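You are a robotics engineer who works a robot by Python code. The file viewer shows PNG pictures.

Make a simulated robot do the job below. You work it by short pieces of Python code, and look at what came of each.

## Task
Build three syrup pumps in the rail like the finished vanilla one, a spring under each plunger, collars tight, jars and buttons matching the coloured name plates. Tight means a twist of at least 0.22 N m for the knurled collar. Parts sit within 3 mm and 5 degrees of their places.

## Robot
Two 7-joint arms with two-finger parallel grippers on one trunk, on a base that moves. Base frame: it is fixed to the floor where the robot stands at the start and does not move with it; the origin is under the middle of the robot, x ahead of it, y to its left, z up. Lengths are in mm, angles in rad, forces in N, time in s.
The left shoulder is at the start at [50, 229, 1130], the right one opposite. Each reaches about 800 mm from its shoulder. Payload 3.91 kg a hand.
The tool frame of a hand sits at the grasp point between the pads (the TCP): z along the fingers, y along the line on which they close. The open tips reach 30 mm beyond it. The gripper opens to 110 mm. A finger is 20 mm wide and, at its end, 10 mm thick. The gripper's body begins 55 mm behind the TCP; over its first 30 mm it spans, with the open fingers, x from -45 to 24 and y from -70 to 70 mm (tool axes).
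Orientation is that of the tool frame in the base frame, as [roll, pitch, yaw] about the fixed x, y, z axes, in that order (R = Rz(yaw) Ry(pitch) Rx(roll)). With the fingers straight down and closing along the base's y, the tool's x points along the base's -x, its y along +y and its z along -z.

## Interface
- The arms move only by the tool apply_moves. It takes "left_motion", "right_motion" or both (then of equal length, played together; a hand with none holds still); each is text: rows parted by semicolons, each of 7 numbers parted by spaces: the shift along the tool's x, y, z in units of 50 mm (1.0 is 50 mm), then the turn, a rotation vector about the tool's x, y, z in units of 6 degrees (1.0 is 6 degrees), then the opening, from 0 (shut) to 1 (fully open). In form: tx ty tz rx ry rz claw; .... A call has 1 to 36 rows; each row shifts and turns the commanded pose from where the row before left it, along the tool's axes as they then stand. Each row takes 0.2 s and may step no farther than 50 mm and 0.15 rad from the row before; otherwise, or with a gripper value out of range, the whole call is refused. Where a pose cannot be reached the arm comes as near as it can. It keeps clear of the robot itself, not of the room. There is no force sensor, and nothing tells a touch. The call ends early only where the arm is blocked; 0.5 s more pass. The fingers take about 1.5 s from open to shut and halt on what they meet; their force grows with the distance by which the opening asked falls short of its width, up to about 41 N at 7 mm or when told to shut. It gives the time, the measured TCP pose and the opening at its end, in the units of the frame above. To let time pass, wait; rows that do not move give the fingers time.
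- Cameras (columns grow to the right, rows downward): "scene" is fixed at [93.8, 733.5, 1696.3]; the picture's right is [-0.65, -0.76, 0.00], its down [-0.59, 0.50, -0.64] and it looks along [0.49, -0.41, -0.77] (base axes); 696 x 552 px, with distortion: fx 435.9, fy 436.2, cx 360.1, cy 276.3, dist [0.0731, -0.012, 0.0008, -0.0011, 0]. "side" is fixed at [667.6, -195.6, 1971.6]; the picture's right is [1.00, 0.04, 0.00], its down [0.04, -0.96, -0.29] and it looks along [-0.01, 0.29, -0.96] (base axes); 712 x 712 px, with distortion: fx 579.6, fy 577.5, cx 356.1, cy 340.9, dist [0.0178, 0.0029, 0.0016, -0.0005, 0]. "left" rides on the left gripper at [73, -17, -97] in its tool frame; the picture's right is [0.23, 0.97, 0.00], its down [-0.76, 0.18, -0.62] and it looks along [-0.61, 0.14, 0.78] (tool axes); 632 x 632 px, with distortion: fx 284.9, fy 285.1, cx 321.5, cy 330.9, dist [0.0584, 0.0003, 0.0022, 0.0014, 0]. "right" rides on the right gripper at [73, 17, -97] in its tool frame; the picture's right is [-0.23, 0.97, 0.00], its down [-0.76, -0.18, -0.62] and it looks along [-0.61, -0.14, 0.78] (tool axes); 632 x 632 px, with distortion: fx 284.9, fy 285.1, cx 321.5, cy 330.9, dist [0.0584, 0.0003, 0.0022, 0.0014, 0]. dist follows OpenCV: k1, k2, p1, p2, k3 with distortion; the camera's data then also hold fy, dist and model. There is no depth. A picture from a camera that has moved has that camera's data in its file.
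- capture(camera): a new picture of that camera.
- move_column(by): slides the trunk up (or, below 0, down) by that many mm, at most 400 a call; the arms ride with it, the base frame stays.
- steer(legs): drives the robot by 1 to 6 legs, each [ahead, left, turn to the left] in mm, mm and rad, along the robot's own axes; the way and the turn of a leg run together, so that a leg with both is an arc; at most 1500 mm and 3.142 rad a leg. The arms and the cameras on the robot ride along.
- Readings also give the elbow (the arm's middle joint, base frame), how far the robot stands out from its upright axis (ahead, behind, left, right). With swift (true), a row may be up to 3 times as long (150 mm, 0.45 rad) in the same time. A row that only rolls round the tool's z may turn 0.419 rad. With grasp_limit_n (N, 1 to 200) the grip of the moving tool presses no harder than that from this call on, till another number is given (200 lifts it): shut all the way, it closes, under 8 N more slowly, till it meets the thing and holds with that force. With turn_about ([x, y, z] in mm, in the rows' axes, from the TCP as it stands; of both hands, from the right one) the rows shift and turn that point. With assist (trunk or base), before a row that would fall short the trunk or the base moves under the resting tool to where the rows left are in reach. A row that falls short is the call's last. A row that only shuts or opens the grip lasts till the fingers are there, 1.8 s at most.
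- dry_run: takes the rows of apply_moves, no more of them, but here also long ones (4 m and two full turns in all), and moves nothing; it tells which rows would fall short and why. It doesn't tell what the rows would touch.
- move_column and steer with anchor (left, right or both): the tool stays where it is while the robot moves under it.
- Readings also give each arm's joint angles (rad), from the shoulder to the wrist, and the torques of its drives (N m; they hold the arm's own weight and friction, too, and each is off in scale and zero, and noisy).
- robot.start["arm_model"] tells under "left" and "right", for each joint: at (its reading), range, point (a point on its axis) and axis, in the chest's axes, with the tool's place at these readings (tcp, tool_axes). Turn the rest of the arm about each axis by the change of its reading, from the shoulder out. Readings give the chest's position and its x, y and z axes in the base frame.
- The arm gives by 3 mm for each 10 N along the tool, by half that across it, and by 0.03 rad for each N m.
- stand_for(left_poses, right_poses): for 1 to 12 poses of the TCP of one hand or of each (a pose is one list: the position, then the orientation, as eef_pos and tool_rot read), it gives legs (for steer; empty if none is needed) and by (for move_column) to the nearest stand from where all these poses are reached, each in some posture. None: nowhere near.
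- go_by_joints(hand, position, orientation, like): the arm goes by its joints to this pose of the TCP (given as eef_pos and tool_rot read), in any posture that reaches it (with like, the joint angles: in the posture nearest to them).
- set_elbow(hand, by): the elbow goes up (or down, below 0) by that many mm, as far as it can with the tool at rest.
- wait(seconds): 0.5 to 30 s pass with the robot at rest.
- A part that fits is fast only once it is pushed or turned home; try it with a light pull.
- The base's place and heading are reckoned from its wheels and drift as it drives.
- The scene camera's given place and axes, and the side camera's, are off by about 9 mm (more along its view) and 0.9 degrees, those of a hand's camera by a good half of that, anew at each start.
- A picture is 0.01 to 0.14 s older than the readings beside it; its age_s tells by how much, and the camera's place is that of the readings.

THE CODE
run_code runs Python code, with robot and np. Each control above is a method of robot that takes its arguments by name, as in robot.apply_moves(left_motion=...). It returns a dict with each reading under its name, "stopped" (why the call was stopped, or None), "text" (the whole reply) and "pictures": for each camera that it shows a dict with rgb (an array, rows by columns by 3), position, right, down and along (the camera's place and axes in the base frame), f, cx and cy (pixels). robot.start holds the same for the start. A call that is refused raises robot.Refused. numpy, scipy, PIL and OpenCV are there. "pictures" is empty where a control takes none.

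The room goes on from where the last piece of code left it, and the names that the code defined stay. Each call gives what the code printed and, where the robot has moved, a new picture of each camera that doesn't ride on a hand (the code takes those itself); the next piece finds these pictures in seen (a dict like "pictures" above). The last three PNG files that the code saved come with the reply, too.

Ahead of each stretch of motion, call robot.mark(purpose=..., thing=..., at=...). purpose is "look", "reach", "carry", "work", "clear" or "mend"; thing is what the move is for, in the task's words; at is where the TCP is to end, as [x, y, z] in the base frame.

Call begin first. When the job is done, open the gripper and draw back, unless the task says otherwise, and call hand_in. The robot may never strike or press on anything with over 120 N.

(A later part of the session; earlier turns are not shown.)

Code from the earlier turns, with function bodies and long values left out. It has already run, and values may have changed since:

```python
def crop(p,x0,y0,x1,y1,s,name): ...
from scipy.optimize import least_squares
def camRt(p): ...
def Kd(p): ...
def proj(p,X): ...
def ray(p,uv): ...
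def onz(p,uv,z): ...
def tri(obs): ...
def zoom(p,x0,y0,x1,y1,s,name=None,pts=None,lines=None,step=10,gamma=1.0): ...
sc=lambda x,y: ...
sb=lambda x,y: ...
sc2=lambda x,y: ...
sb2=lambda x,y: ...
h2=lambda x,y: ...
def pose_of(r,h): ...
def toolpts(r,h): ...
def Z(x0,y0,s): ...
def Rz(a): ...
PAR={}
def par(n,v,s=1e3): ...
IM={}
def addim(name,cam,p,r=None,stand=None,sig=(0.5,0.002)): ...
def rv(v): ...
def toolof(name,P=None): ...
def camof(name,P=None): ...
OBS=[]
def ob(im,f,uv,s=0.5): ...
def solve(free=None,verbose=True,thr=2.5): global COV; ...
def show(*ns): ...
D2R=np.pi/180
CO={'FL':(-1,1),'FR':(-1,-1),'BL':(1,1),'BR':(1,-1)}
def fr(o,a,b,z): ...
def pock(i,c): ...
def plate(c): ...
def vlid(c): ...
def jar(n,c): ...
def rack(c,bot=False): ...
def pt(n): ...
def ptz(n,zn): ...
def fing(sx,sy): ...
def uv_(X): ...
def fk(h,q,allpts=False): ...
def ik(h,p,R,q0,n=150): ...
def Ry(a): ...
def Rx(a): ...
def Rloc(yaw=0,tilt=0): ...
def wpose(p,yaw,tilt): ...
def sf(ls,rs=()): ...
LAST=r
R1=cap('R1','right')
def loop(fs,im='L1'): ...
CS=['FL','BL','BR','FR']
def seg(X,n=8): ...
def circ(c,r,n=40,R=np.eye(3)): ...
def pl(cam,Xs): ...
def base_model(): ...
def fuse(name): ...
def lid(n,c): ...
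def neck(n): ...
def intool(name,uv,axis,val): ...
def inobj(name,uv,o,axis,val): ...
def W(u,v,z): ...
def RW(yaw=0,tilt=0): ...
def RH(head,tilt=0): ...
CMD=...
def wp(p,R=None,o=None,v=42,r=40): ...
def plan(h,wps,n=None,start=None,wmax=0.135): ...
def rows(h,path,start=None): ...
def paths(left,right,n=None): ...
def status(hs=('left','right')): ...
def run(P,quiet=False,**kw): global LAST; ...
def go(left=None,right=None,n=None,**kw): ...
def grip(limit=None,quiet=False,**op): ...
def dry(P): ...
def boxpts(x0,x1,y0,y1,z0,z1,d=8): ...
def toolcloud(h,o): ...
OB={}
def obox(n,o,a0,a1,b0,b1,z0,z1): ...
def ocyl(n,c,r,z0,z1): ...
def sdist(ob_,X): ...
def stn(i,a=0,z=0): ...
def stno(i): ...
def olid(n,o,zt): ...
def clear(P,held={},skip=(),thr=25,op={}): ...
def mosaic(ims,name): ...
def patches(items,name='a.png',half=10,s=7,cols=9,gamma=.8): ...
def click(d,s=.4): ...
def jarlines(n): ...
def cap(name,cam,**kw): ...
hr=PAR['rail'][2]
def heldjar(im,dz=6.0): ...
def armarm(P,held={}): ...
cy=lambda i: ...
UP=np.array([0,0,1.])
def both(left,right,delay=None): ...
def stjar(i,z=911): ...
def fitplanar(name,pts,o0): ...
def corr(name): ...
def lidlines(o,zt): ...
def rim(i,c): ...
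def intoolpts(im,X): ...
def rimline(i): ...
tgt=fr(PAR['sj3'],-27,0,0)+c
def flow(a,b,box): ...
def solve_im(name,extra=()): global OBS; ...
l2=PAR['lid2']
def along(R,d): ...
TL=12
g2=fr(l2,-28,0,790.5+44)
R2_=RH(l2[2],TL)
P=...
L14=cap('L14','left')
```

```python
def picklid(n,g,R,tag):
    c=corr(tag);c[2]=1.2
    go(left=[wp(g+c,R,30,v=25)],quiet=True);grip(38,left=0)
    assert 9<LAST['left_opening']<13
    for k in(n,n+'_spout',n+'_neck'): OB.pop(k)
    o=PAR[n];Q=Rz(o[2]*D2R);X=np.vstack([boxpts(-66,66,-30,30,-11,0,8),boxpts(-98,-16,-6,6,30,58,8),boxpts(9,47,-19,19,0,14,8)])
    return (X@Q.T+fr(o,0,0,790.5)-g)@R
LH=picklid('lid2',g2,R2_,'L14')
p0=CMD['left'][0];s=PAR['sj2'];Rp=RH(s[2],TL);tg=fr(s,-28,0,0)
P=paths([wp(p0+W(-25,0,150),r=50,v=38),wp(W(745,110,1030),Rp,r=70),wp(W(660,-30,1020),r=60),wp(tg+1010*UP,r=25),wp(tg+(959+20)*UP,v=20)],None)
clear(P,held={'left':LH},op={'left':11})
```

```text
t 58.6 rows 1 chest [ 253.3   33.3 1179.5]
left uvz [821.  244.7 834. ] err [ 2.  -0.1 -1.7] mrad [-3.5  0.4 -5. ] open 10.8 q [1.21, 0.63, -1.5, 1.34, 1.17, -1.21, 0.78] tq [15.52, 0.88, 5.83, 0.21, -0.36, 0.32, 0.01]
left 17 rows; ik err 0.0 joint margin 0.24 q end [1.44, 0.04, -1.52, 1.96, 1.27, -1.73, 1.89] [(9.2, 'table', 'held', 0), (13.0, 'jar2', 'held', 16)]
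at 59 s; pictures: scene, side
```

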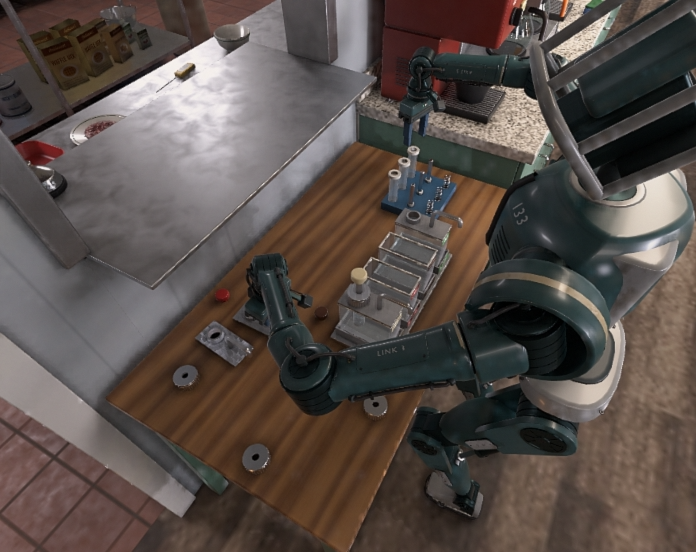

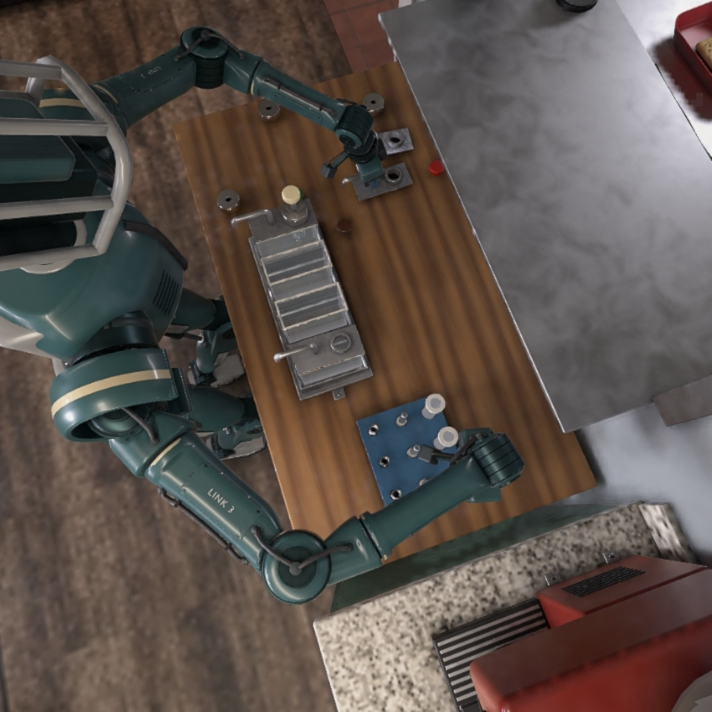

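```python
def safe(P,**kw):
    t=robot.dry_run(**{h+'_motion':rows(h,p[:36]) for h,p in P.items()})['text']
    if 'every row is in reach' not in t: print(t);raise RuntimeError('not in reach')
    return run(P,**kw)
robot.mark(purpose="carry",thing="lid for the chocolate jar",at=(tg+959*UP).tolist())
safe(P)
L15=cap('L15','left')
def lidintool(tilt,a=-28,z=44):
    R=RH(0,tilt);return lambda q:(np.array(q,float)-[a,0,z])@R
def heldlid(nm,c):
    def f(P,im):
        tp,tR=toolof(im,P);h=P[nm];return tp+tR@(HL([CO[c][0]*66+h[0],CO[c][1]*30+h[1],h[2]]))
    return f
HL=lidintool(TL);par('hl2',[0,0,0],[2,.5,.7])
it=[('L15',f) for f in[heldlid('hl2','FR'),heldlid('hl2','FL'),rim(2,'FR'),rim(2,'FL'),rim(1,'FR'),rim(1,'FL'),rim(1,'BL'),pock(2,'FR'),pock(1,'FR'),pock(3,'FL'),pock(3,'FR'),plate('FR'),pock(0,'FR'),vlid('FR')]]
patches(it,cols=7,half=12,s=6,name='b.png')
zoom(L15,130,80,600,410,2.0,'a.png',step=20)
```

```text
t 62.4 rows 17 chest [ 253.    33.5 1173.9]
left uvz [568.2 -36.7 977.6] err [ 0.8 -0.4 -1.4] mrad [0.6 4.4 0.1] open 10.8 q [1.51, 0.04, -1.56, 1.96, 1.32, -1.67, 1.91] tq [12.31, -0.83, 6.78, -1.21, -0.47, 0.11, -0.06]
at 62 s; pictures: scene, side, b.png, a.png
```

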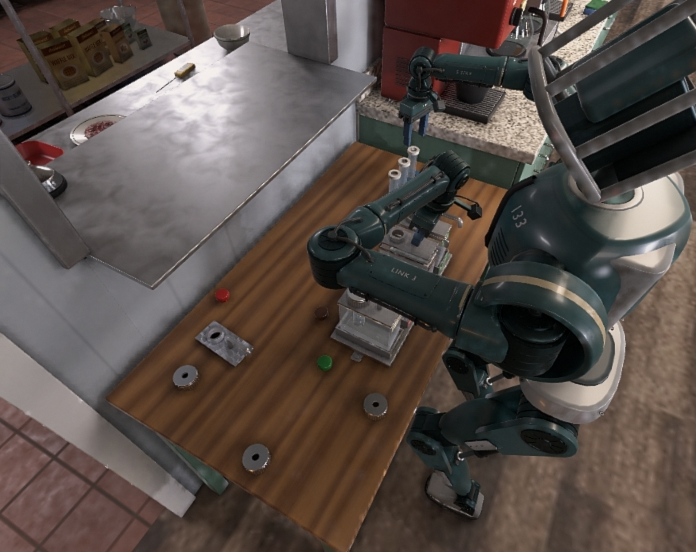

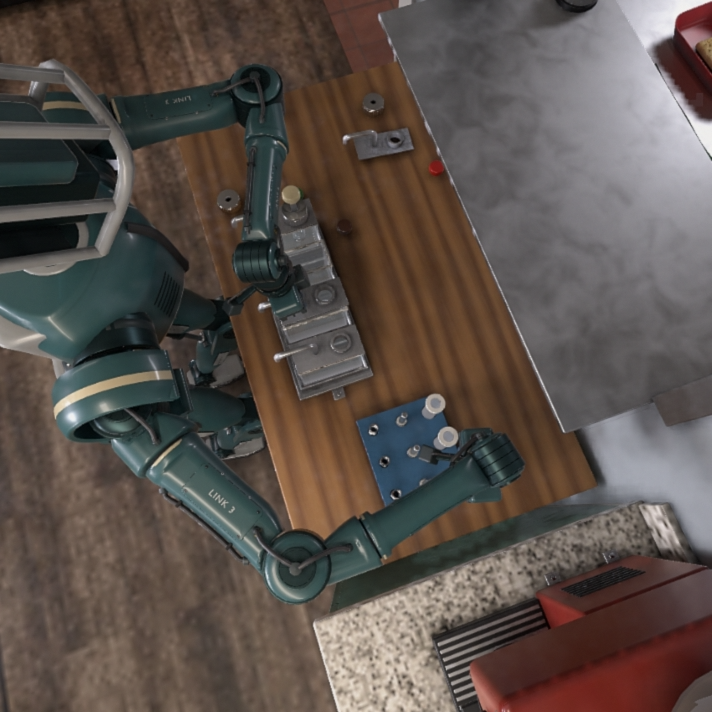

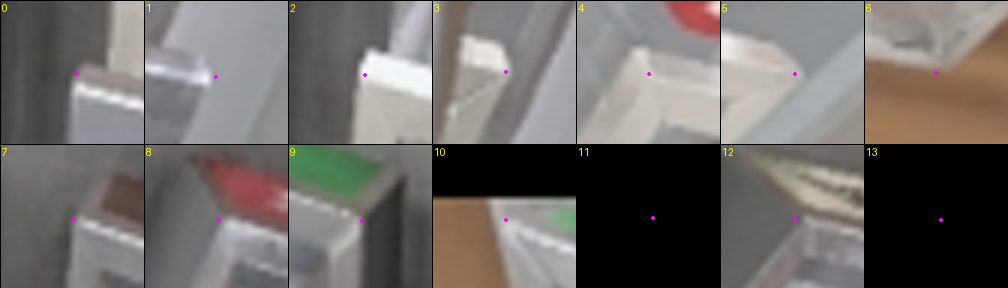

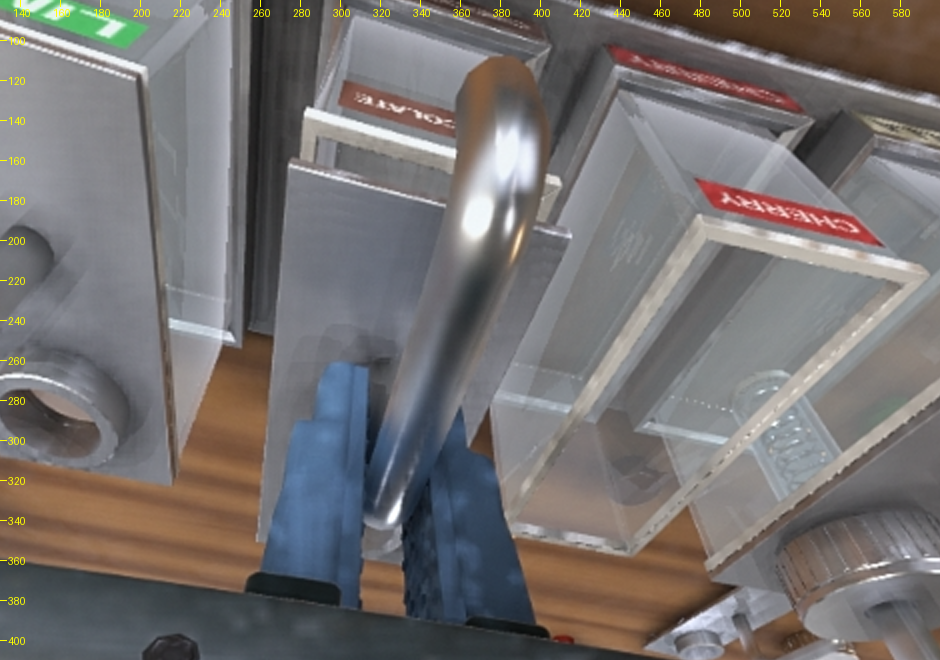

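```python
click({0:(74,85),1:(213,77),2:(363,76),3:(510,69),4:(650,71),5:(804,73),6:(946,68),7:(75,217),8:(222,216),9:(362,219),10:(503,219),12:(802,215)})
solve_im('L15',['hl2']);show('hl2')
cen=intoolpts('L15',HL(PAR['hl2']));d=np.r_[PAR['sj2'][:2],915.2]-cen;print('move needed',uv_(d))
tg=CMD['left'][0]+d
go(left=[wp(tg+11*UP,v=8,r=0),wp(tg-3*UP,v=6)])
print('height over plan',LAST['left_eef_pos'][2]-(IM['L15']['tp'][2]+d[2]))
```

```text
rms 0.41 n 12
  out 6 L15 [445.2 357.9] [-1.1  0.7]
L15 n [ 0.1 -0.1 -0.3] [ 0.1 -1.5 -2.1] true tcp [568.4 -36.5 977.3] cmd-true [-0.9  0.3  1.7]
hl2 [0.39, -0.07, 0.06] +- [0.19, 0.12, 0.41]
move needed [ -1.2   0.3 -18.1]
t 63.5 rows 4 chest [ 253.3   33.1 1176.9]
left uvz [566.9 -36.6 957.6] err [ 0.7 -0.7 -0.3] mrad [0.6 2.4 0.1] open 10.8 q [1.47, 0.04, -1.61, 1.96, 1.27, -1.64, 1.91] tq [10.56, -1.16, 5.02, -0.6, -0.48, 0.33, 0.06]
height over plan -1.8951526482900363
at 64 s; pictures: scene, side
```

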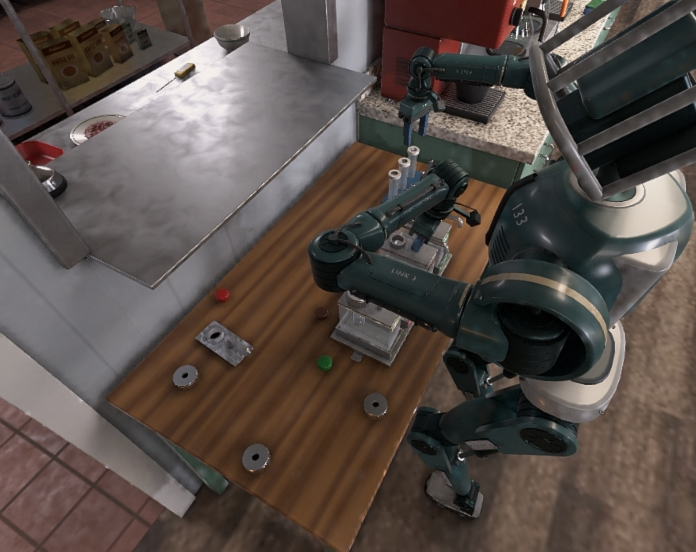

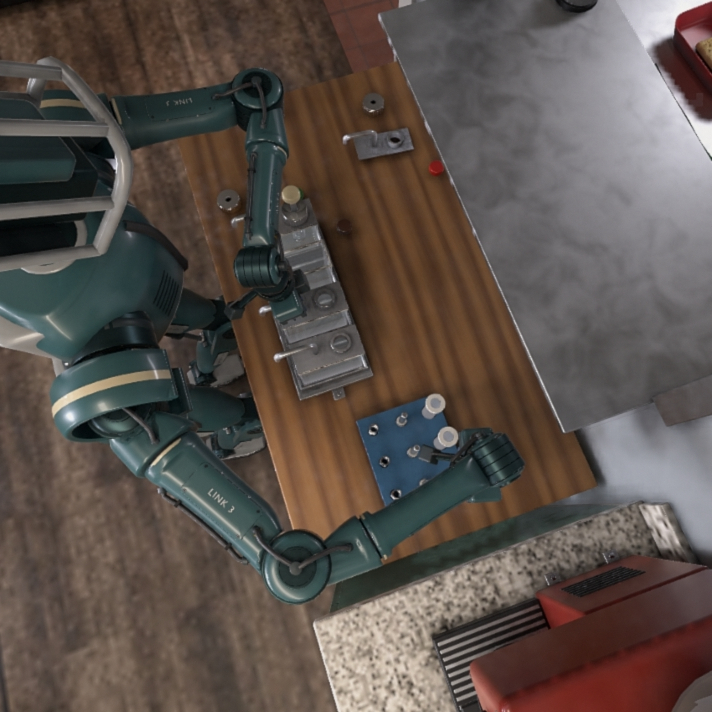

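```python
robot.mark(purpose="clear",thing="lid on the chocolate jar",at=(tg+60*UP).tolist())
grip(left=36,quiet=True);L16=cap('L16','left');olid('lidS2',PAR['sj2'],915)
l3=PAR['lid3'];g3=fr(l3,-28,0,790.5+44);R3_=RH(l3[2],TL)
P=paths([wp(tg+70*UP,r=35),wp(W(690,140,1065),None,40,r=90),wp(g3-along(R3_,165)+W(-15,0,0),R3_,r=50),wp(g3-along(R3_,58),v=25)],None)
clear(P)
robot.mark(purpose="reach",thing="third lid",at=g3.tolist())
safe(P)
L17=cap('L17','left')
mosaic([zoom(L16,130,80,500,410,2.0,step=50),zoom(L17,230,80,430,390,2.2,step=50,lines=pl(camof('L17'),lidlines(l3,PAR['lidd'][2])))],'a.png')
```

```text
left 19 rows; ik err 0.0 joint margin 0.27 q end [1.31, 0.78, -1.45, 1.25, 1.34, -1.25, 0.38] [(11.4, 'lidS2_spout', 'finger', 1), (17.5, 'lid3_spout', 'finger', 18), (17.5, 'shelf', 'body', 18), (19.4, 'lidS2', 'finger', 0), (23.4, 'jar2', 'finger', 0), (24.2, 'shelf', 'arm', 18)]
t 68.5 rows 19 chest [ 251.5   33.3 1181. ]
left uvz [846.8 342.3 889.4] err [ 0.7 -0.9 -1.8] mrad [1.  4.4 2.3] open 39.8 q [1.3, 0.76, -1.45, 1.22, 1.33, -1.24, 0.37] tq [15.17, 1.8, 6.06, 0.23, -0.38, 0.41, 0.02]
at 69 s; pictures: scene, side, a.png
```

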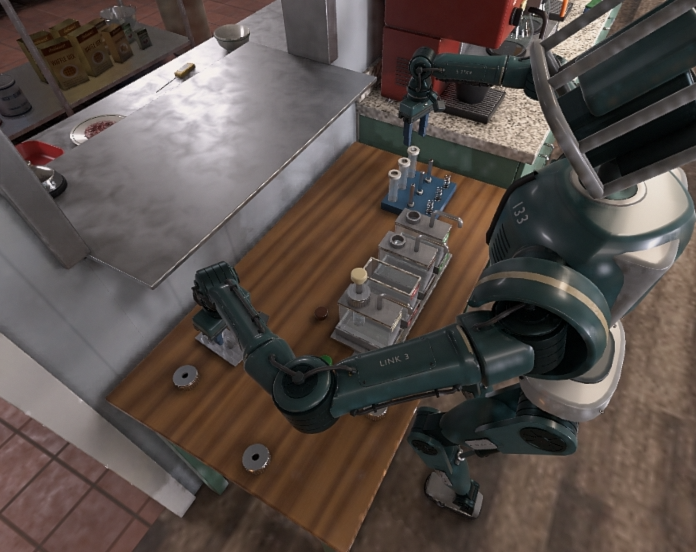

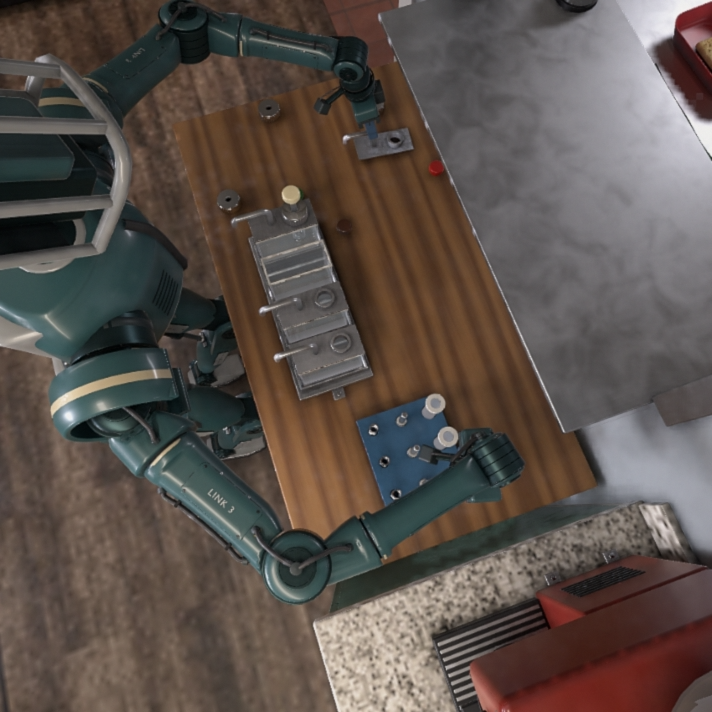

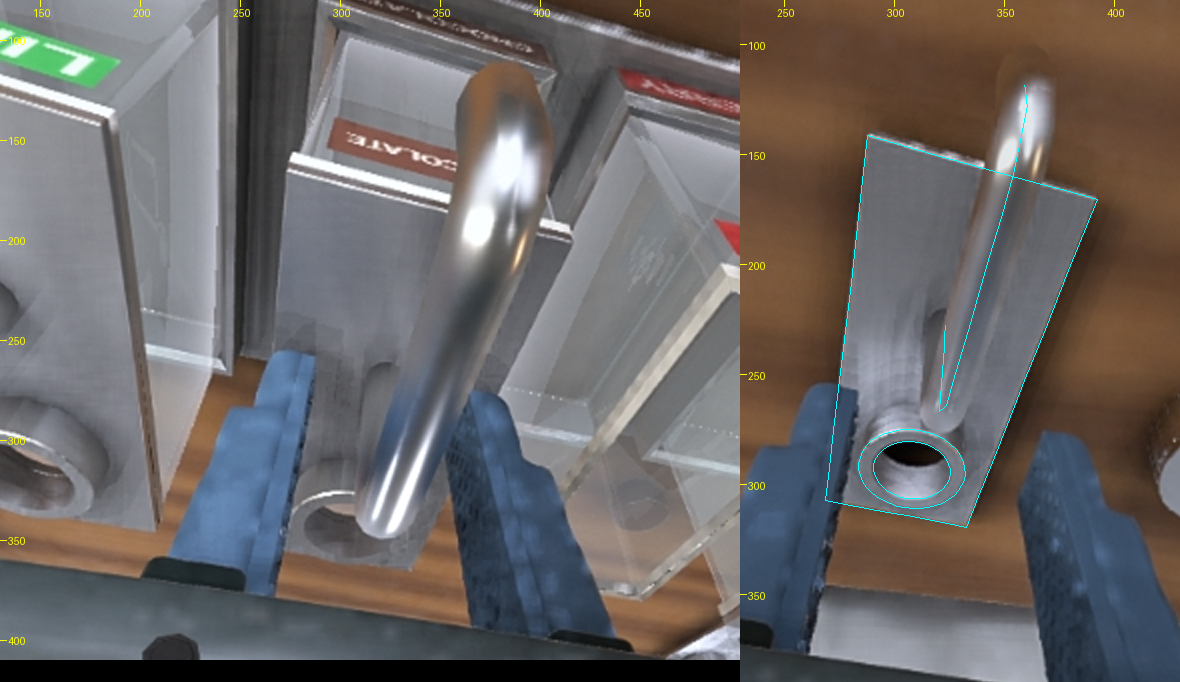

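```python
LH=picklid('lid3',g3,R3_,'L17')
p0=CMD['left'][0];s=PAR['sj1'];Rp=RH(s[2],TL);tg=fr(s,-28.5,0,0)
P=paths([wp(p0+W(-45,0,120),r=50,v=38),wp(W(750,170,1030),Rp,r=70),wp(W(700,55,1025),r=50),wp(tg+1010*UP,r=25),wp(tg+(959+20)*UP,v=20)],None)
clear(P,held={'left':LH},op={'left':11})
robot.mark(purpose="carry",thing="lid for the cherry jar",at=(tg+959*UP).tolist())
safe(P)
L18=cap('L18','left');par('hl3',[0,0,0],[2,.5,.7])
it=[('L18',f) for f in[heldlid('hl3','FR'),heldlid('hl3','FL'),rim(1,'FR'),rim(1,'FL'),vlid('FR'),vlid('FL'),pock(1,'FR'),pock(0,'FR'),pock(2,'FL'),pock(2,'FR'),plate('FL'),pock(2,'BL')]]
patches(it,cols=6,half=12,s=6,name='b.png')
```

```text
t 70.8 rows 1 chest [ 251.4   33.3 1181. ]
left uvz [858.2 342.3 834.9] err [ 1.  -0.2 -0.8] mrad [-0.   5.5  1. ] open 10.4 q [1.21, 0.68, -1.45, 1.05, 1.31, -1.14, 0.3] tq [14.99, 2.33, 5.37, -0.3, -0.32, 0.35, -0.06]
left 17 rows; ik err 0.0 joint margin 0.25 q end [1.42, 0.36, -1.5, 2.24, 1.26, -1.73, 1.84] [(9.2, 'table', 'held', 0), (13.0, 'jar1', 'held', 16), (19.9, 'shelf', 'body', 0), (21.0, 'shelf', 'arm', 0)]
t 74.6 rows 17 chest [ 251.6   33.4 1180.5]
left uvz [569.4  59.9 978. ] err [ 2.1 -0.2 -1. ] mrad [-1.5  3.4 -3.3] open 10.4 q [1.43, 0.36, -1.51, 2.23, 1.27, -1.71, 1.84] tq [11.7, -0.07, 5.65, 0.0, -0.59, 0.14, 0.03]
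at 75 s; pictures: scene, side, b.png
```

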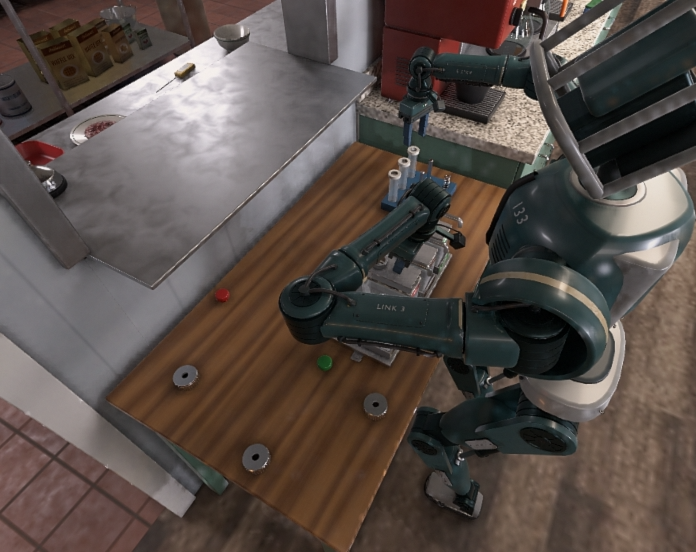

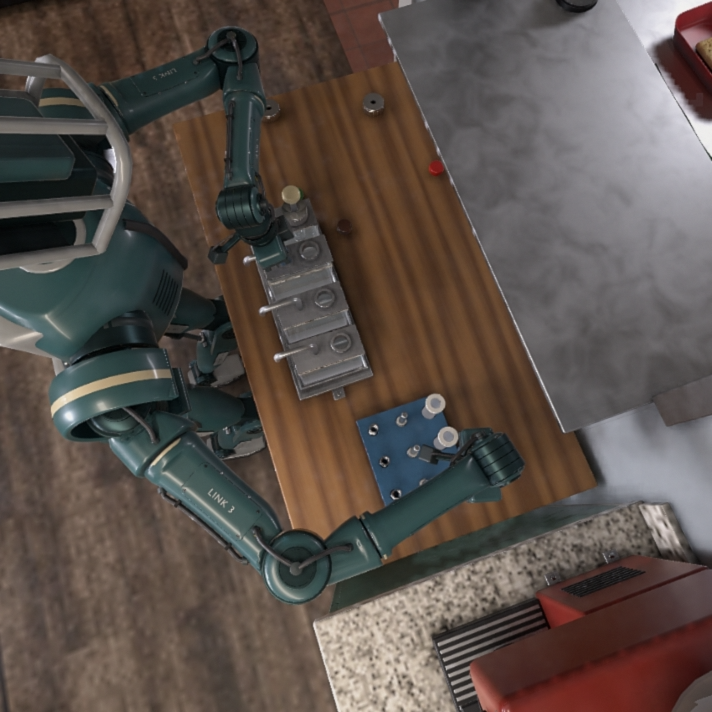

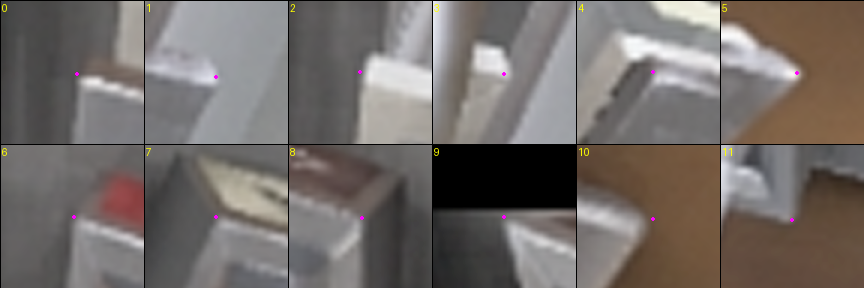

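```python
click({0:(81,81),1:(217,77),2:(365,79),3:(511,72),4:(655,74),5:(801,75),6:(75,220),7:(218,218),8:(364,220),9:(502,219),10:(648,222),11:(795,221)})
solve_im('L18',['hl3']);show('hl3')
cen=intoolpts('L18',HL(PAR['hl3']));d=np.r_[PAR['sj1'][:2],915.0]-cen;print('move needed',uv_(d))
tg=CMD['left'][0]+d
go(left=[wp(tg+11*UP,v=8,r=0),wp(tg-3*UP,v=6)])
hh=LAST['left_eef_pos'][2]-(IM['L18']['tp'][2]+d[2]);print('height over plan',hh)
R8=cap('R8','right')
def cyllines(c,zt,L=96.6): return [circ([*c[:2],zt],18),circ([*c[:2],zt],10),circ([*c[:2],zt-L],12.5)]
ls=sum([cyllines(PAR[f'cyl{i}'],PAR['zcyl'][0]) for i in range(3)],[])+[circ([*PAR[f'pl{i}'],PAR['zpl'][0]],6) for i in range(3)]+[seg(loop([rack(c) for c in CS]))]
zoom(R8,220,0,600,380,3,'a.png',step=20,lines=pl(camof('R8'),ls))
```

```text
rms 0.33 n 12
L18 n [-0.  -0.6 -0.2] [2.9 0.5 0.3] true tcp [569.5  59.4 978. ] cmd-true [-2.2  0.7  1. ]
hl3 [0.29, 0.27, -0.21] +- [0.18, 0.12, 0.4]
move needed [ -1.8   0.5 -18.6]
t 75.7 rows 4 chest [ 251.3   33.5 1181. ]
left uvz [567.3  60.7 958.6] err [1.8 0.1 1.2] mrad [-3.5  3.5 -3.7] open 10.4 q [1.41, 0.37, -1.57, 2.23, 1.22, -1.68, 1.84] tq [9.81, -1.0, 4.29, -0.39, -0.4, 0.29, 0.02]
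height over plan -0.8720745912820576
at 76 s; pictures: scene, side, a.png
```

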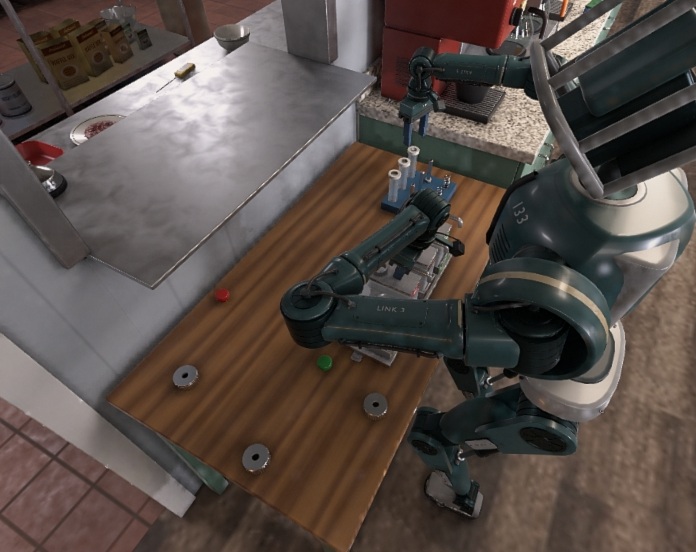

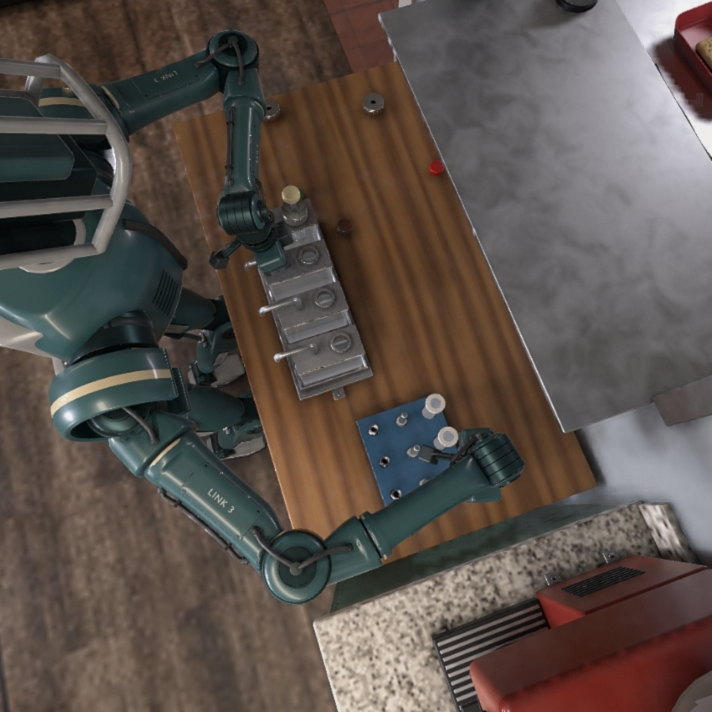

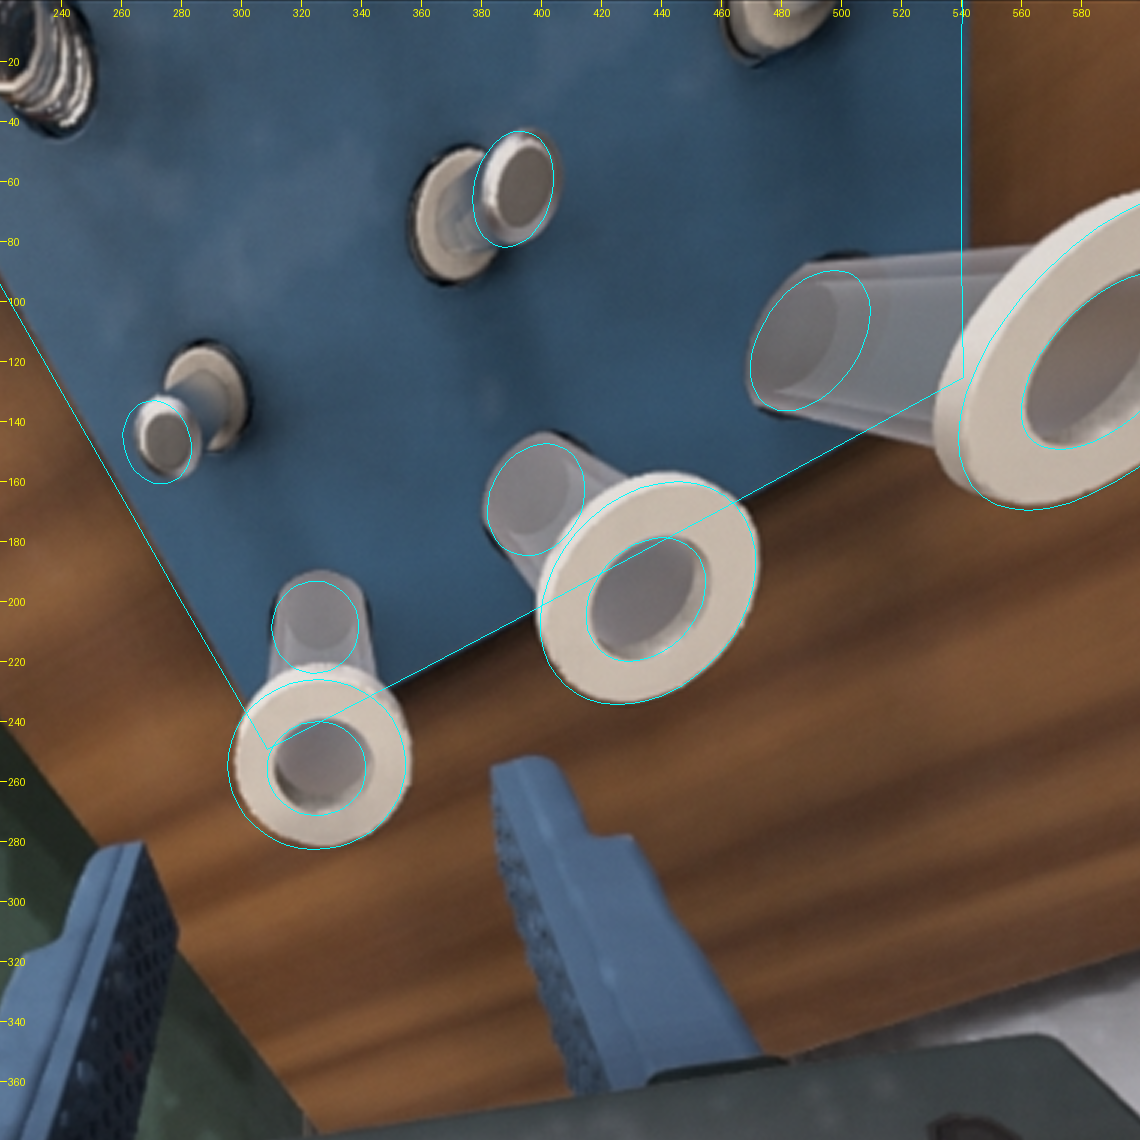

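```python
from scipy.ndimage import map_coordinates,gaussian_filter
def edges(name,X,w=3.0,pol=0,thr=4,ch=None):
    """X: 3D polyline; returns list of (index, pixel, normal, strength)"""
    cam=camof(name);U=proj(cam,X);T_=np.gradient(U,axis=0);Nn=np.c_[T_[:,1],-T_[:,0]];Nn/=np.linalg.norm(Nn,axis=1)[:,None]+1e-9
    if pol:
        Nn*=np.sign(np.mean(((U-U.mean(0))*Nn).sum(1))+1e-9)
    im=IM[name].setdefault('sm',gaussian_filter(IM[name]['p']['rgb'].astype(np.float32),(.6,.6,0)));ts=np.arange(-w-.5,w+.51,.25);out=[]
    for i,(u,n) in enumerate(zip(U,Nn)):
        if not(3<u[0]<628 and 3<u[1]<628): continue
        t=np.array([-n[1],n[0]]);prof=np.mean([[map_coordinates(im[...,c],[u[1]+k*t[1]+ts*n[1],u[0]+k*t[0]+ts*n[0]],order=1,mode='nearest') for c in range(3)] for k in(-1,0,1)],0)
        g=prof[:,4:]-prof[:,:-4];tt=ts[2:-2]
        g=np.linalg.norm(g,axis=0)/np.sqrt(3) if pol==0 else pol*g.mean(0)
        j=g.argmax()
        if g[j]<thr or j in(0,len(g)-1): continue
        dj=.5*(g[j-1]-g[j+1])/(g[j-1]-2*g[j]+g[j+1]-1e-9);out.append((i,u+n*(tt[j]+.25*dj),n,g[j]))
    return out
def fitmodel(name,model,x0,ws=(4,2.5,1.5),prior=None,verbose=True):
    """model(x)-> list of (polyline, polarity); polarity +1: brighter outside, -1: darker outside, 0: any"""
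    x=np.array(x0,float);cam=camof(name);x0=x.copy()
    for w in ws:
        E=[edges(name,X,w,pol) for X,pol in model(x)]
        def f(y):
            r=[]
            for (X,_),e in zip(model(y),E):
                if e:
                    U=proj(cam,X[[a[0] for a in e]]);r.append(((U-np.array([a[1] for a in e]))*np.array([a[2] for a in e])).sum(1))
            if prior is not None: r.append(.5*(y-x0)/np.array(prior))
            return np.concatenate(r)
        s=least_squares(f,x,loss='cauchy',f_scale=.5);x=s.x
    if verbose: print(name,'edges',[len(e) for e in E],'med res',np.median(np.abs(s.fun)).round(2))
    return x
def arc(c,r,a0,a1,n=24,R=np.eye(3)):
    a=np.linspace(a0,a1,n)*D2R;return np.array(c,float)+(r*np.c_[np.cos(a),np.sin(a),0*a])@R.T
def facing(name,c):
    d=camof(name)['position']-np.array([c[0],c[1],0]);return np.degrees(np.arctan2(d[1],d[0]))
zc=PAR['zcyl'][0]
for i in range(3):
    a=facing('R8',PAR[f'cyl{i}'])
    m=lambda x:[(arc([x[0],x[1],zc],x[2],a+100,a+260),-1),(arc([x[0],x[1],zc-x[3]],x[2],a-75,a+75),-1),(circ([x[0],x[1],zc],x[4]),1)]
    x=fitmodel('R8',m,[*PAR[f'cyl{i}'],18,6,10]);print(i,uv_([x[0],x[1],0])[:2],x[2:],'model',uv_([*PAR[f'cyl{i}'],0])[:2])
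vb=PAR['vbtn']
ls=[circ([*vb[:2],z],12.7) for z in(820,830,840)]
mosaic([zoom(R1,500,35,580,115,5,lines=pl(camof('R1'),ls),gamma=.8),zoom(L15,480,250,570,340,4.5,lines=pl(camof('L15'),ls),gamma=.8),zoom(IM['R6']['p'],435,210,505,290,5,lines=pl(camof('R6'),ls),gamma=.8)],'a.png')
```

```text
R8 edges [11, 24, 35] med res 0.12
0 [ 754.6 -292.9] [17.8  8.9 10.1] model [ 755.  -293.5]
R8 edges [24, 24, 36] med res 0.12
1 [ 754.3 -357.8] [17.8  8.8 10.1] model [ 754.3 -358.6]
R8 edges [24, 24, 35] med res 0.11
2 [ 754.2 -422.6] [17.8  8.8 10. ] model [ 754.2 -424.1]
at 76 s; pictures: a.png
```

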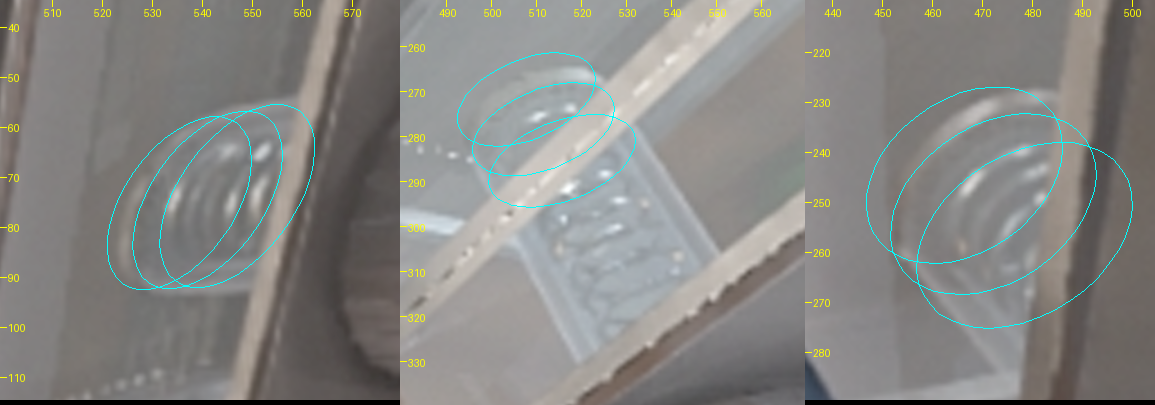

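```python
robot.mark(purpose="clear",thing="lid on the cherry jar",at=(tg+70*UP).tolist())
grip(left=36,quiet=True);L19=cap('L19','left');olid('lidS1',PAR['sj1'],915)
CY=[W(754.6,-292.9,0),W(754.3,-357.8,0),W(754.2,-422.6,0)]
cR8=corr('R8');print(uv_(cR8));cR8[2]=0
cB=np.array([*PAR['colB'],0])
P=both([wp(tg+75*UP,r=35),wp(W(590,190,1080),RW(0,6),50,r=80),wp(cB+960*UP,RW(0,0),72,r=60),wp(cB+875*UP,v=30)],
       [wp(CY[2]+cR8+923.2*UP,o=50,v=20)])
clear(P)
robot.mark(purpose="reach",thing="pump cylinder",at=(CY[2]+923*UP).tolist())
safe(P)
R9=cap('R9','right');L20=cap('L20','left')
a=facing('R9',CY[2])
cylm=lambda a,zc:(lambda x:[(arc([x[0],x[1],zc],17.8,a+110,a+250),-1),(arc([x[0],x[1],zc-8.8],17.8,a-60,a+60),-1),(circ([x[0],x[1],zc],10.05),1)])
x=fitmodel('R9',cylm(a,zc),CY[2][:2]);tp,tR=toolof('R9');print('flange top in tool',tR.T@(np.r_[x,zc]-tp))
mosaic([zoom(R9,230,170,410,350,3,step=50,lines=pl(camof('R9'),[q for q,_ in cylm(a,zc)(x)])),zoom(L19,130,80,560,410,1.6,step=50)],'a.png')
```

```text
[-1.3 -0.5  0.8]
left 18 rows; ik err 0.0 joint margin 0.21 q end [1.13, 1.39, -1.42, 1.62, 1.48, -1.29, 0.24] [(11.5, 'lidS1_spout', 'finger', 1), (18.9, 'lidS1', 'finger', 0), (22.9, 'jar1', 'finger', 0)]
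right 18 rows; ik err 0.0 joint margin 0.32 q end [1.41, 1.09, -1.55, 1.29, -1.61, 1.43, -2.68] [(6.1, 'cyl2', 'finger', 2), (10.9, 'cyl1', 'finger', 1)]
t 80.9 rows 18 chest [ 252.5   34.  1181.7]
left uvz [659.7 512.5 872.9] err [ 1.4  0.1 -2.1] mrad [ 1.6 -0.  -2.9] open 72.5 q [1.11, 1.38, -1.41, 1.61, 1.47, -1.28, 0.24] tq [8.58, 4.58, 6.03, -0.9, -0.34, 0.26, 0.02]
right uvz [ 752.7 -422.4  923.2] err [-0.2  0.7  0. ] mrad [ 3.8  4.2 -3.1] open 50.2 q [1.41, 1.09, -1.56, 1.29, -1.6, 1.43, -2.68] tq [11.82, 1.87, 6.69, -0.21, 0.01, -0.01, 0.06]
R9 edges [24, 24, 32] med res 0.21
flange top in tool [-1.6 -0.6 21.6]
at 81 s; pictures: scene, side, a.png
```

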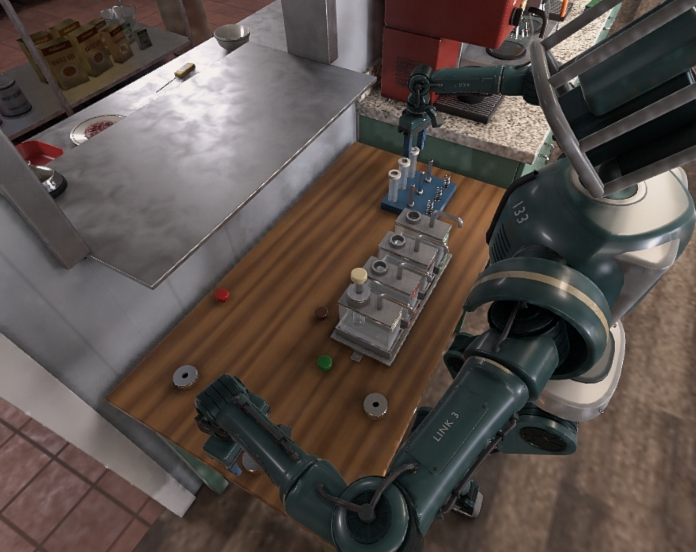

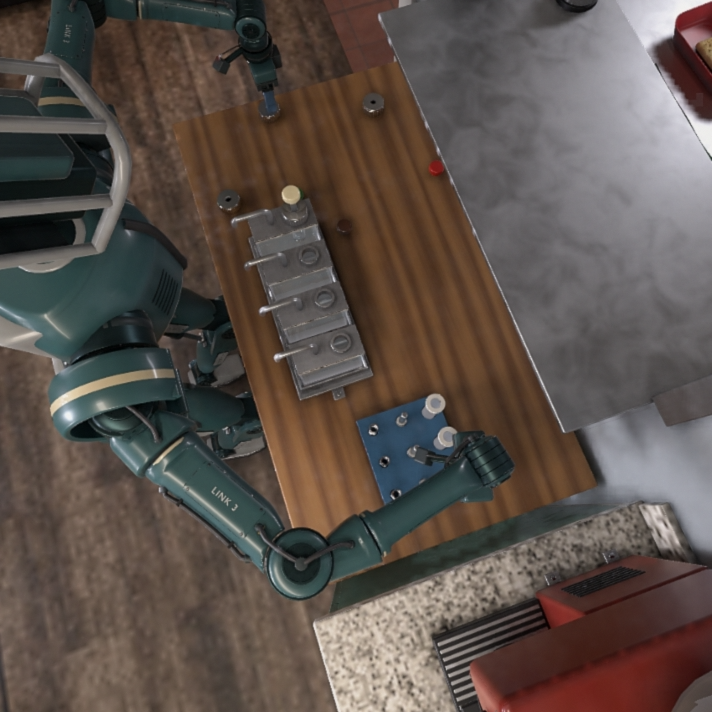

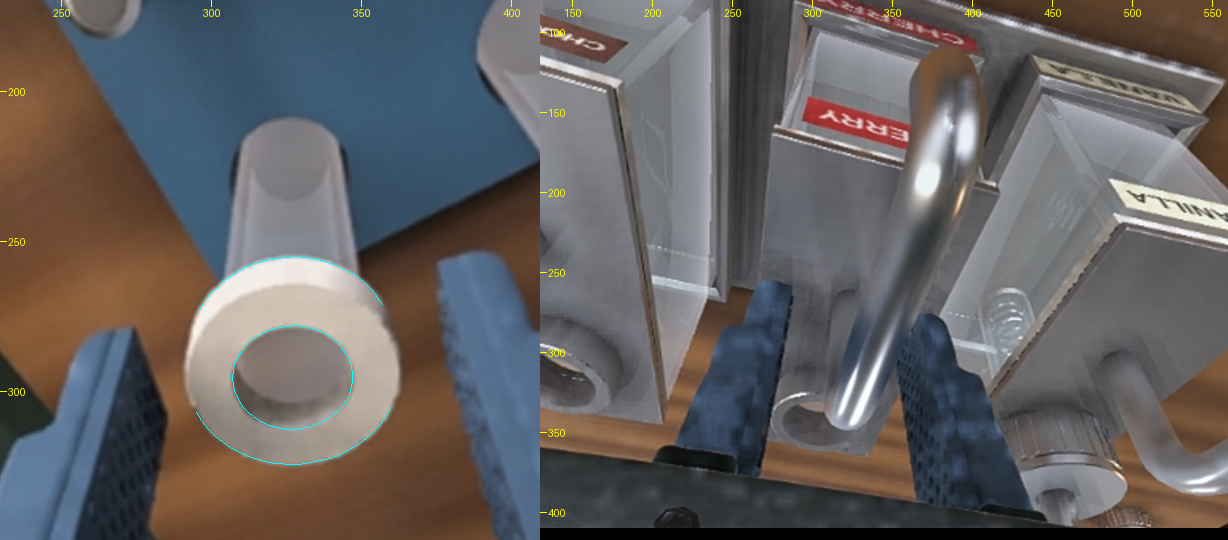

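```python
grip(25,right=0)
assert 33<LAST['right_opening']<38
def cylcloud(r,z0,z1,c=(0,0)): return np.vstack([circ([c[0],c[1],z],r,12) for z in np.linspace(z0,z1,max(2,int((z1-z0)/8)+1))])
CH=np.vstack([cylcloud(18,21,31),cylcloud(13,31,135)])
OB.pop('cyl2')
NK={i:fr(PAR[f'sj{i}'],28,0,0) for i in(1,2,3)};ZN=928.7
Rc_=CMD['right'][1];off=Rc_@np.array([-1.6,0,0])
p0=CMD['right'][0]
P=paths(None,[wp(p0+25*UP,v=14,r=0),wp(p0+150*UP,r=50),wp(NK[1]-off+W(25,-70,1095),r=60),wp(NK[1]-off+1088*UP,r=12,v=25),wp(NK[1]-off+1074*UP,v=15)])
clear(P,held={'right':CH},op={'right':36})
robot.mark(purpose="carry",thing="cylinder for the cherry pump",at=(NK[1]+959*UP).tolist())
safe(P)
R10=cap('R10','right')
ls=[circ(NK[1]+ZN*UP,19),circ(NK[1]+ZN*UP,13.8),intoolpts('R10',circ([-1.6,0,134.6],12.5)),intoolpts('R10',circ([-1.6,0,21.6],10.05))]
zoom(R10,265,105,385,335,4.5,'a.png',step=20,lines=pl(camof('R10'),ls))
zoom(R10,290,125,365,205,10,'b.png',step=10)
```

```text
t 82.0 rows 1 chest [ 252.4   33.9 1181.7]
right uvz [ 752.6 -422.4  923.2] err [-0.3  0.7  0. ] mrad [ 2.1  5.6 -1.1] open 33.9 q [1.41, 1.09, -1.56, 1.29, -1.6, 1.43, -2.68] tq [11.9, 2.0, 6.69, -0.54, -0.04, 0.04, 0.03]
right 20 rows; ik err 0.0 joint margin 0.22 q end [1.72, 0.19, -1.46, 1.76, -1.4, 1.68, -1.3] [(-9.3, 'rack', 'held', 0), (10.0, 'lidS1_neck', 'held', 19), (15.7, 'table', 'held', 0), (18.2, 'cyl1', 'finger', 0), (24.0, 'lidS1', 'held', 19)]
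t 86.4 rows 20 chest [ 252.6   33.6 1180.2]
right uvz [ 621.5   61.8 1073.8] err [-0.8  1.3 -0.2] mrad [ 2.3  2.5 -1.1] open 33.9 q [1.72, 0.19, -1.46, 1.76, -1.4, 1.68, -1.3] tq [12.38, 1.78, 7.28, -1.04, -0.05, -0.03, 0.01]
at 86 s; pictures: scene, side, a.png, b.png
```

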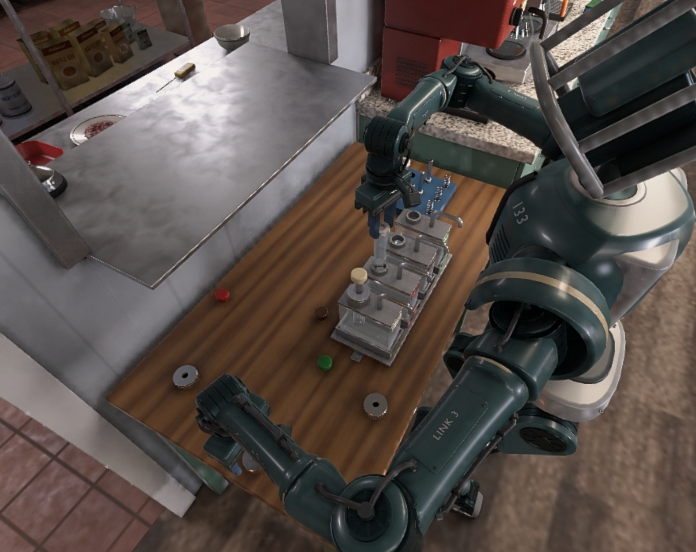

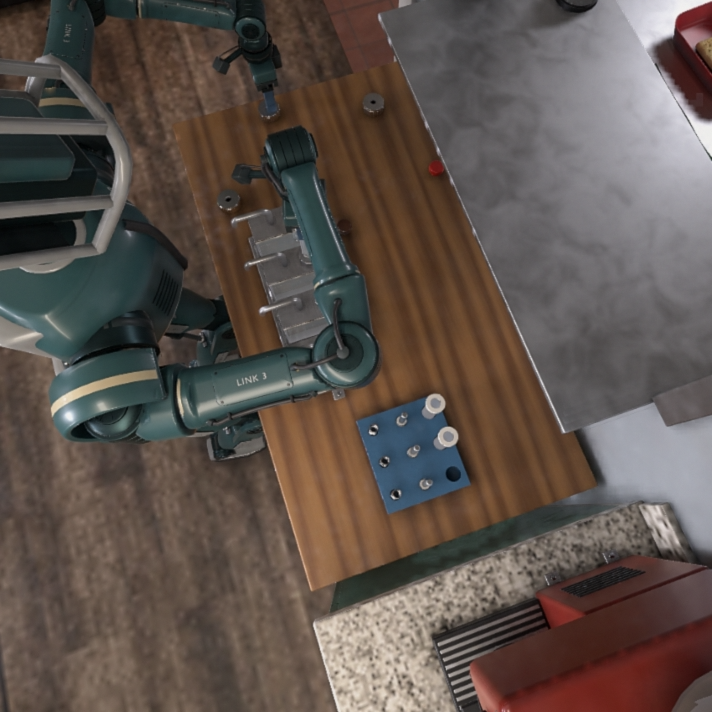

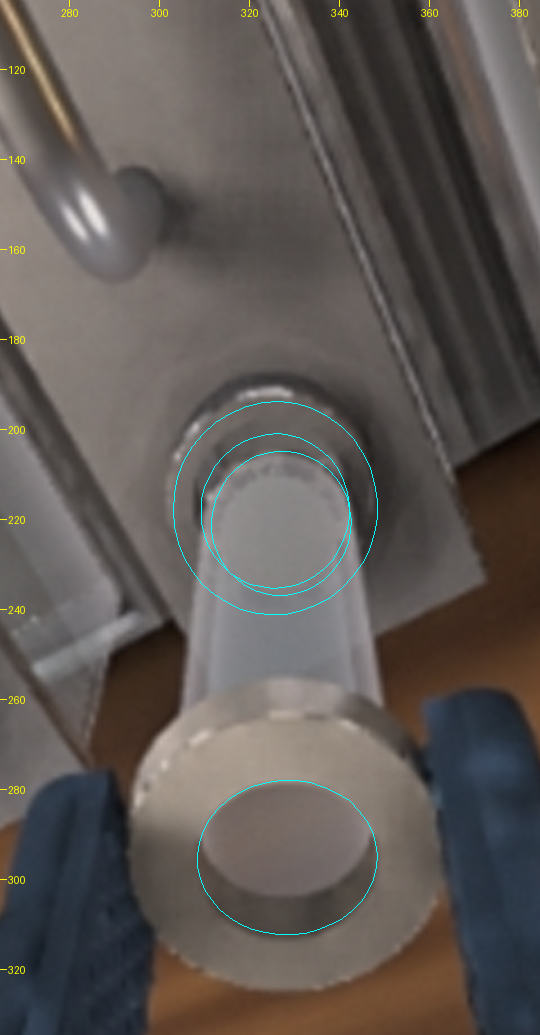

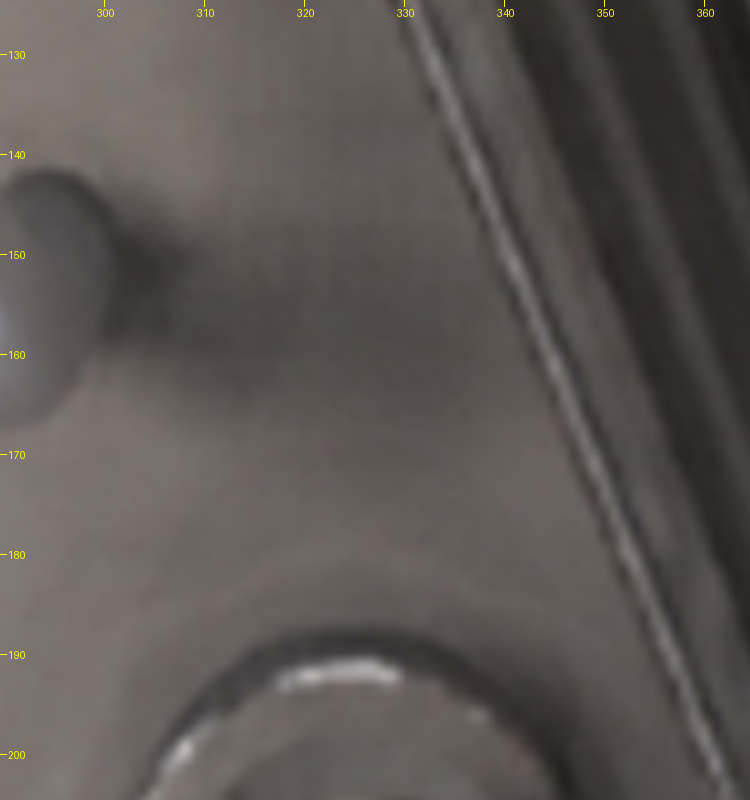

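```python
def stretch(p,box,lo=1,hi=99.5):
    im=(p['rgb'] if isinstance(p,dict) else p).astype(np.float32);x0,y0,x1,y1=box;a,b=np.percentile(im[y0:y1,x0:x1],[lo,hi]);return np.clip((im-a)/(b-a)*255,0,255).astype(np.uint8)
def sil(name,c0,c1,r,n=10):
    """two silhouette lines of a cylinder from c0 to c1"""
    t=camof(name)['position'];ax=(c1-c0)/np.linalg.norm(c1-c0);d=t-c0;d=d-ax*(d@ax);D=np.linalg.norm(d);d/=D;s=np.cross(ax,d);ca=r/D;sa=np.sqrt(1-ca*ca)
    return [np.linspace(c0+r*(ca*d+k*sa*s),c1+r*(ca*d+k*sa*s),n) for k in(1,-1)]
def cylheld(name,top):
    a=facing(name,toolof(name)[0])
    def m(x):
        c1=intoolpts(name,top);c0=intoolpts(name,[x[0],x[1],top[2]+113])
        return [(arc(c0,x[2],a-70,a+70,16),0)]+[(q,0) for q in sil(name,c0+(c1-c0)*.03,c0+(c1-c0)*.5,x[2],12)]
    return m
m=cylheld('R10',np.array([-1.6,0,21.6]));xb=fitmodel('R10',m,[-1.6,-.8,12.7],ws=(2.5,1.5));print('foot in tool',xb)
a=facing('R10',NK[1])
mn=lambda x:[(arc([x[0],x[1],ZN],14.0,a-95,a+95,24),1),(arc([x[0],x[1],914.7],19,a-70,a+70,24),1)]
xn=fitmodel('R10',mn,NK[1][:2],ws=(3,2));print('neck',uv_([*xn,0]),'foot',uv_(intoolpts('R10',[xb[0],xb[1],134.6])))
box=(295,180,360,262);im=stretch(R10,box)
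mosaic([zoom(im,*box,8),zoom(im,*box,8,lines=pl(camof('R10'),[q for q,_ in m(xb)+mn(xn)]))],'a.png')
```

```text
R10 edges [16, 12, 12] med res 0.1
foot in tool [-2.9 -1.1 13.6]
R10 edges [3, 19] med res 0.8
neck [622.7  61.6   0. ] foot [624.2  60.2 939.3]
at 86 s; pictures: a.png
```

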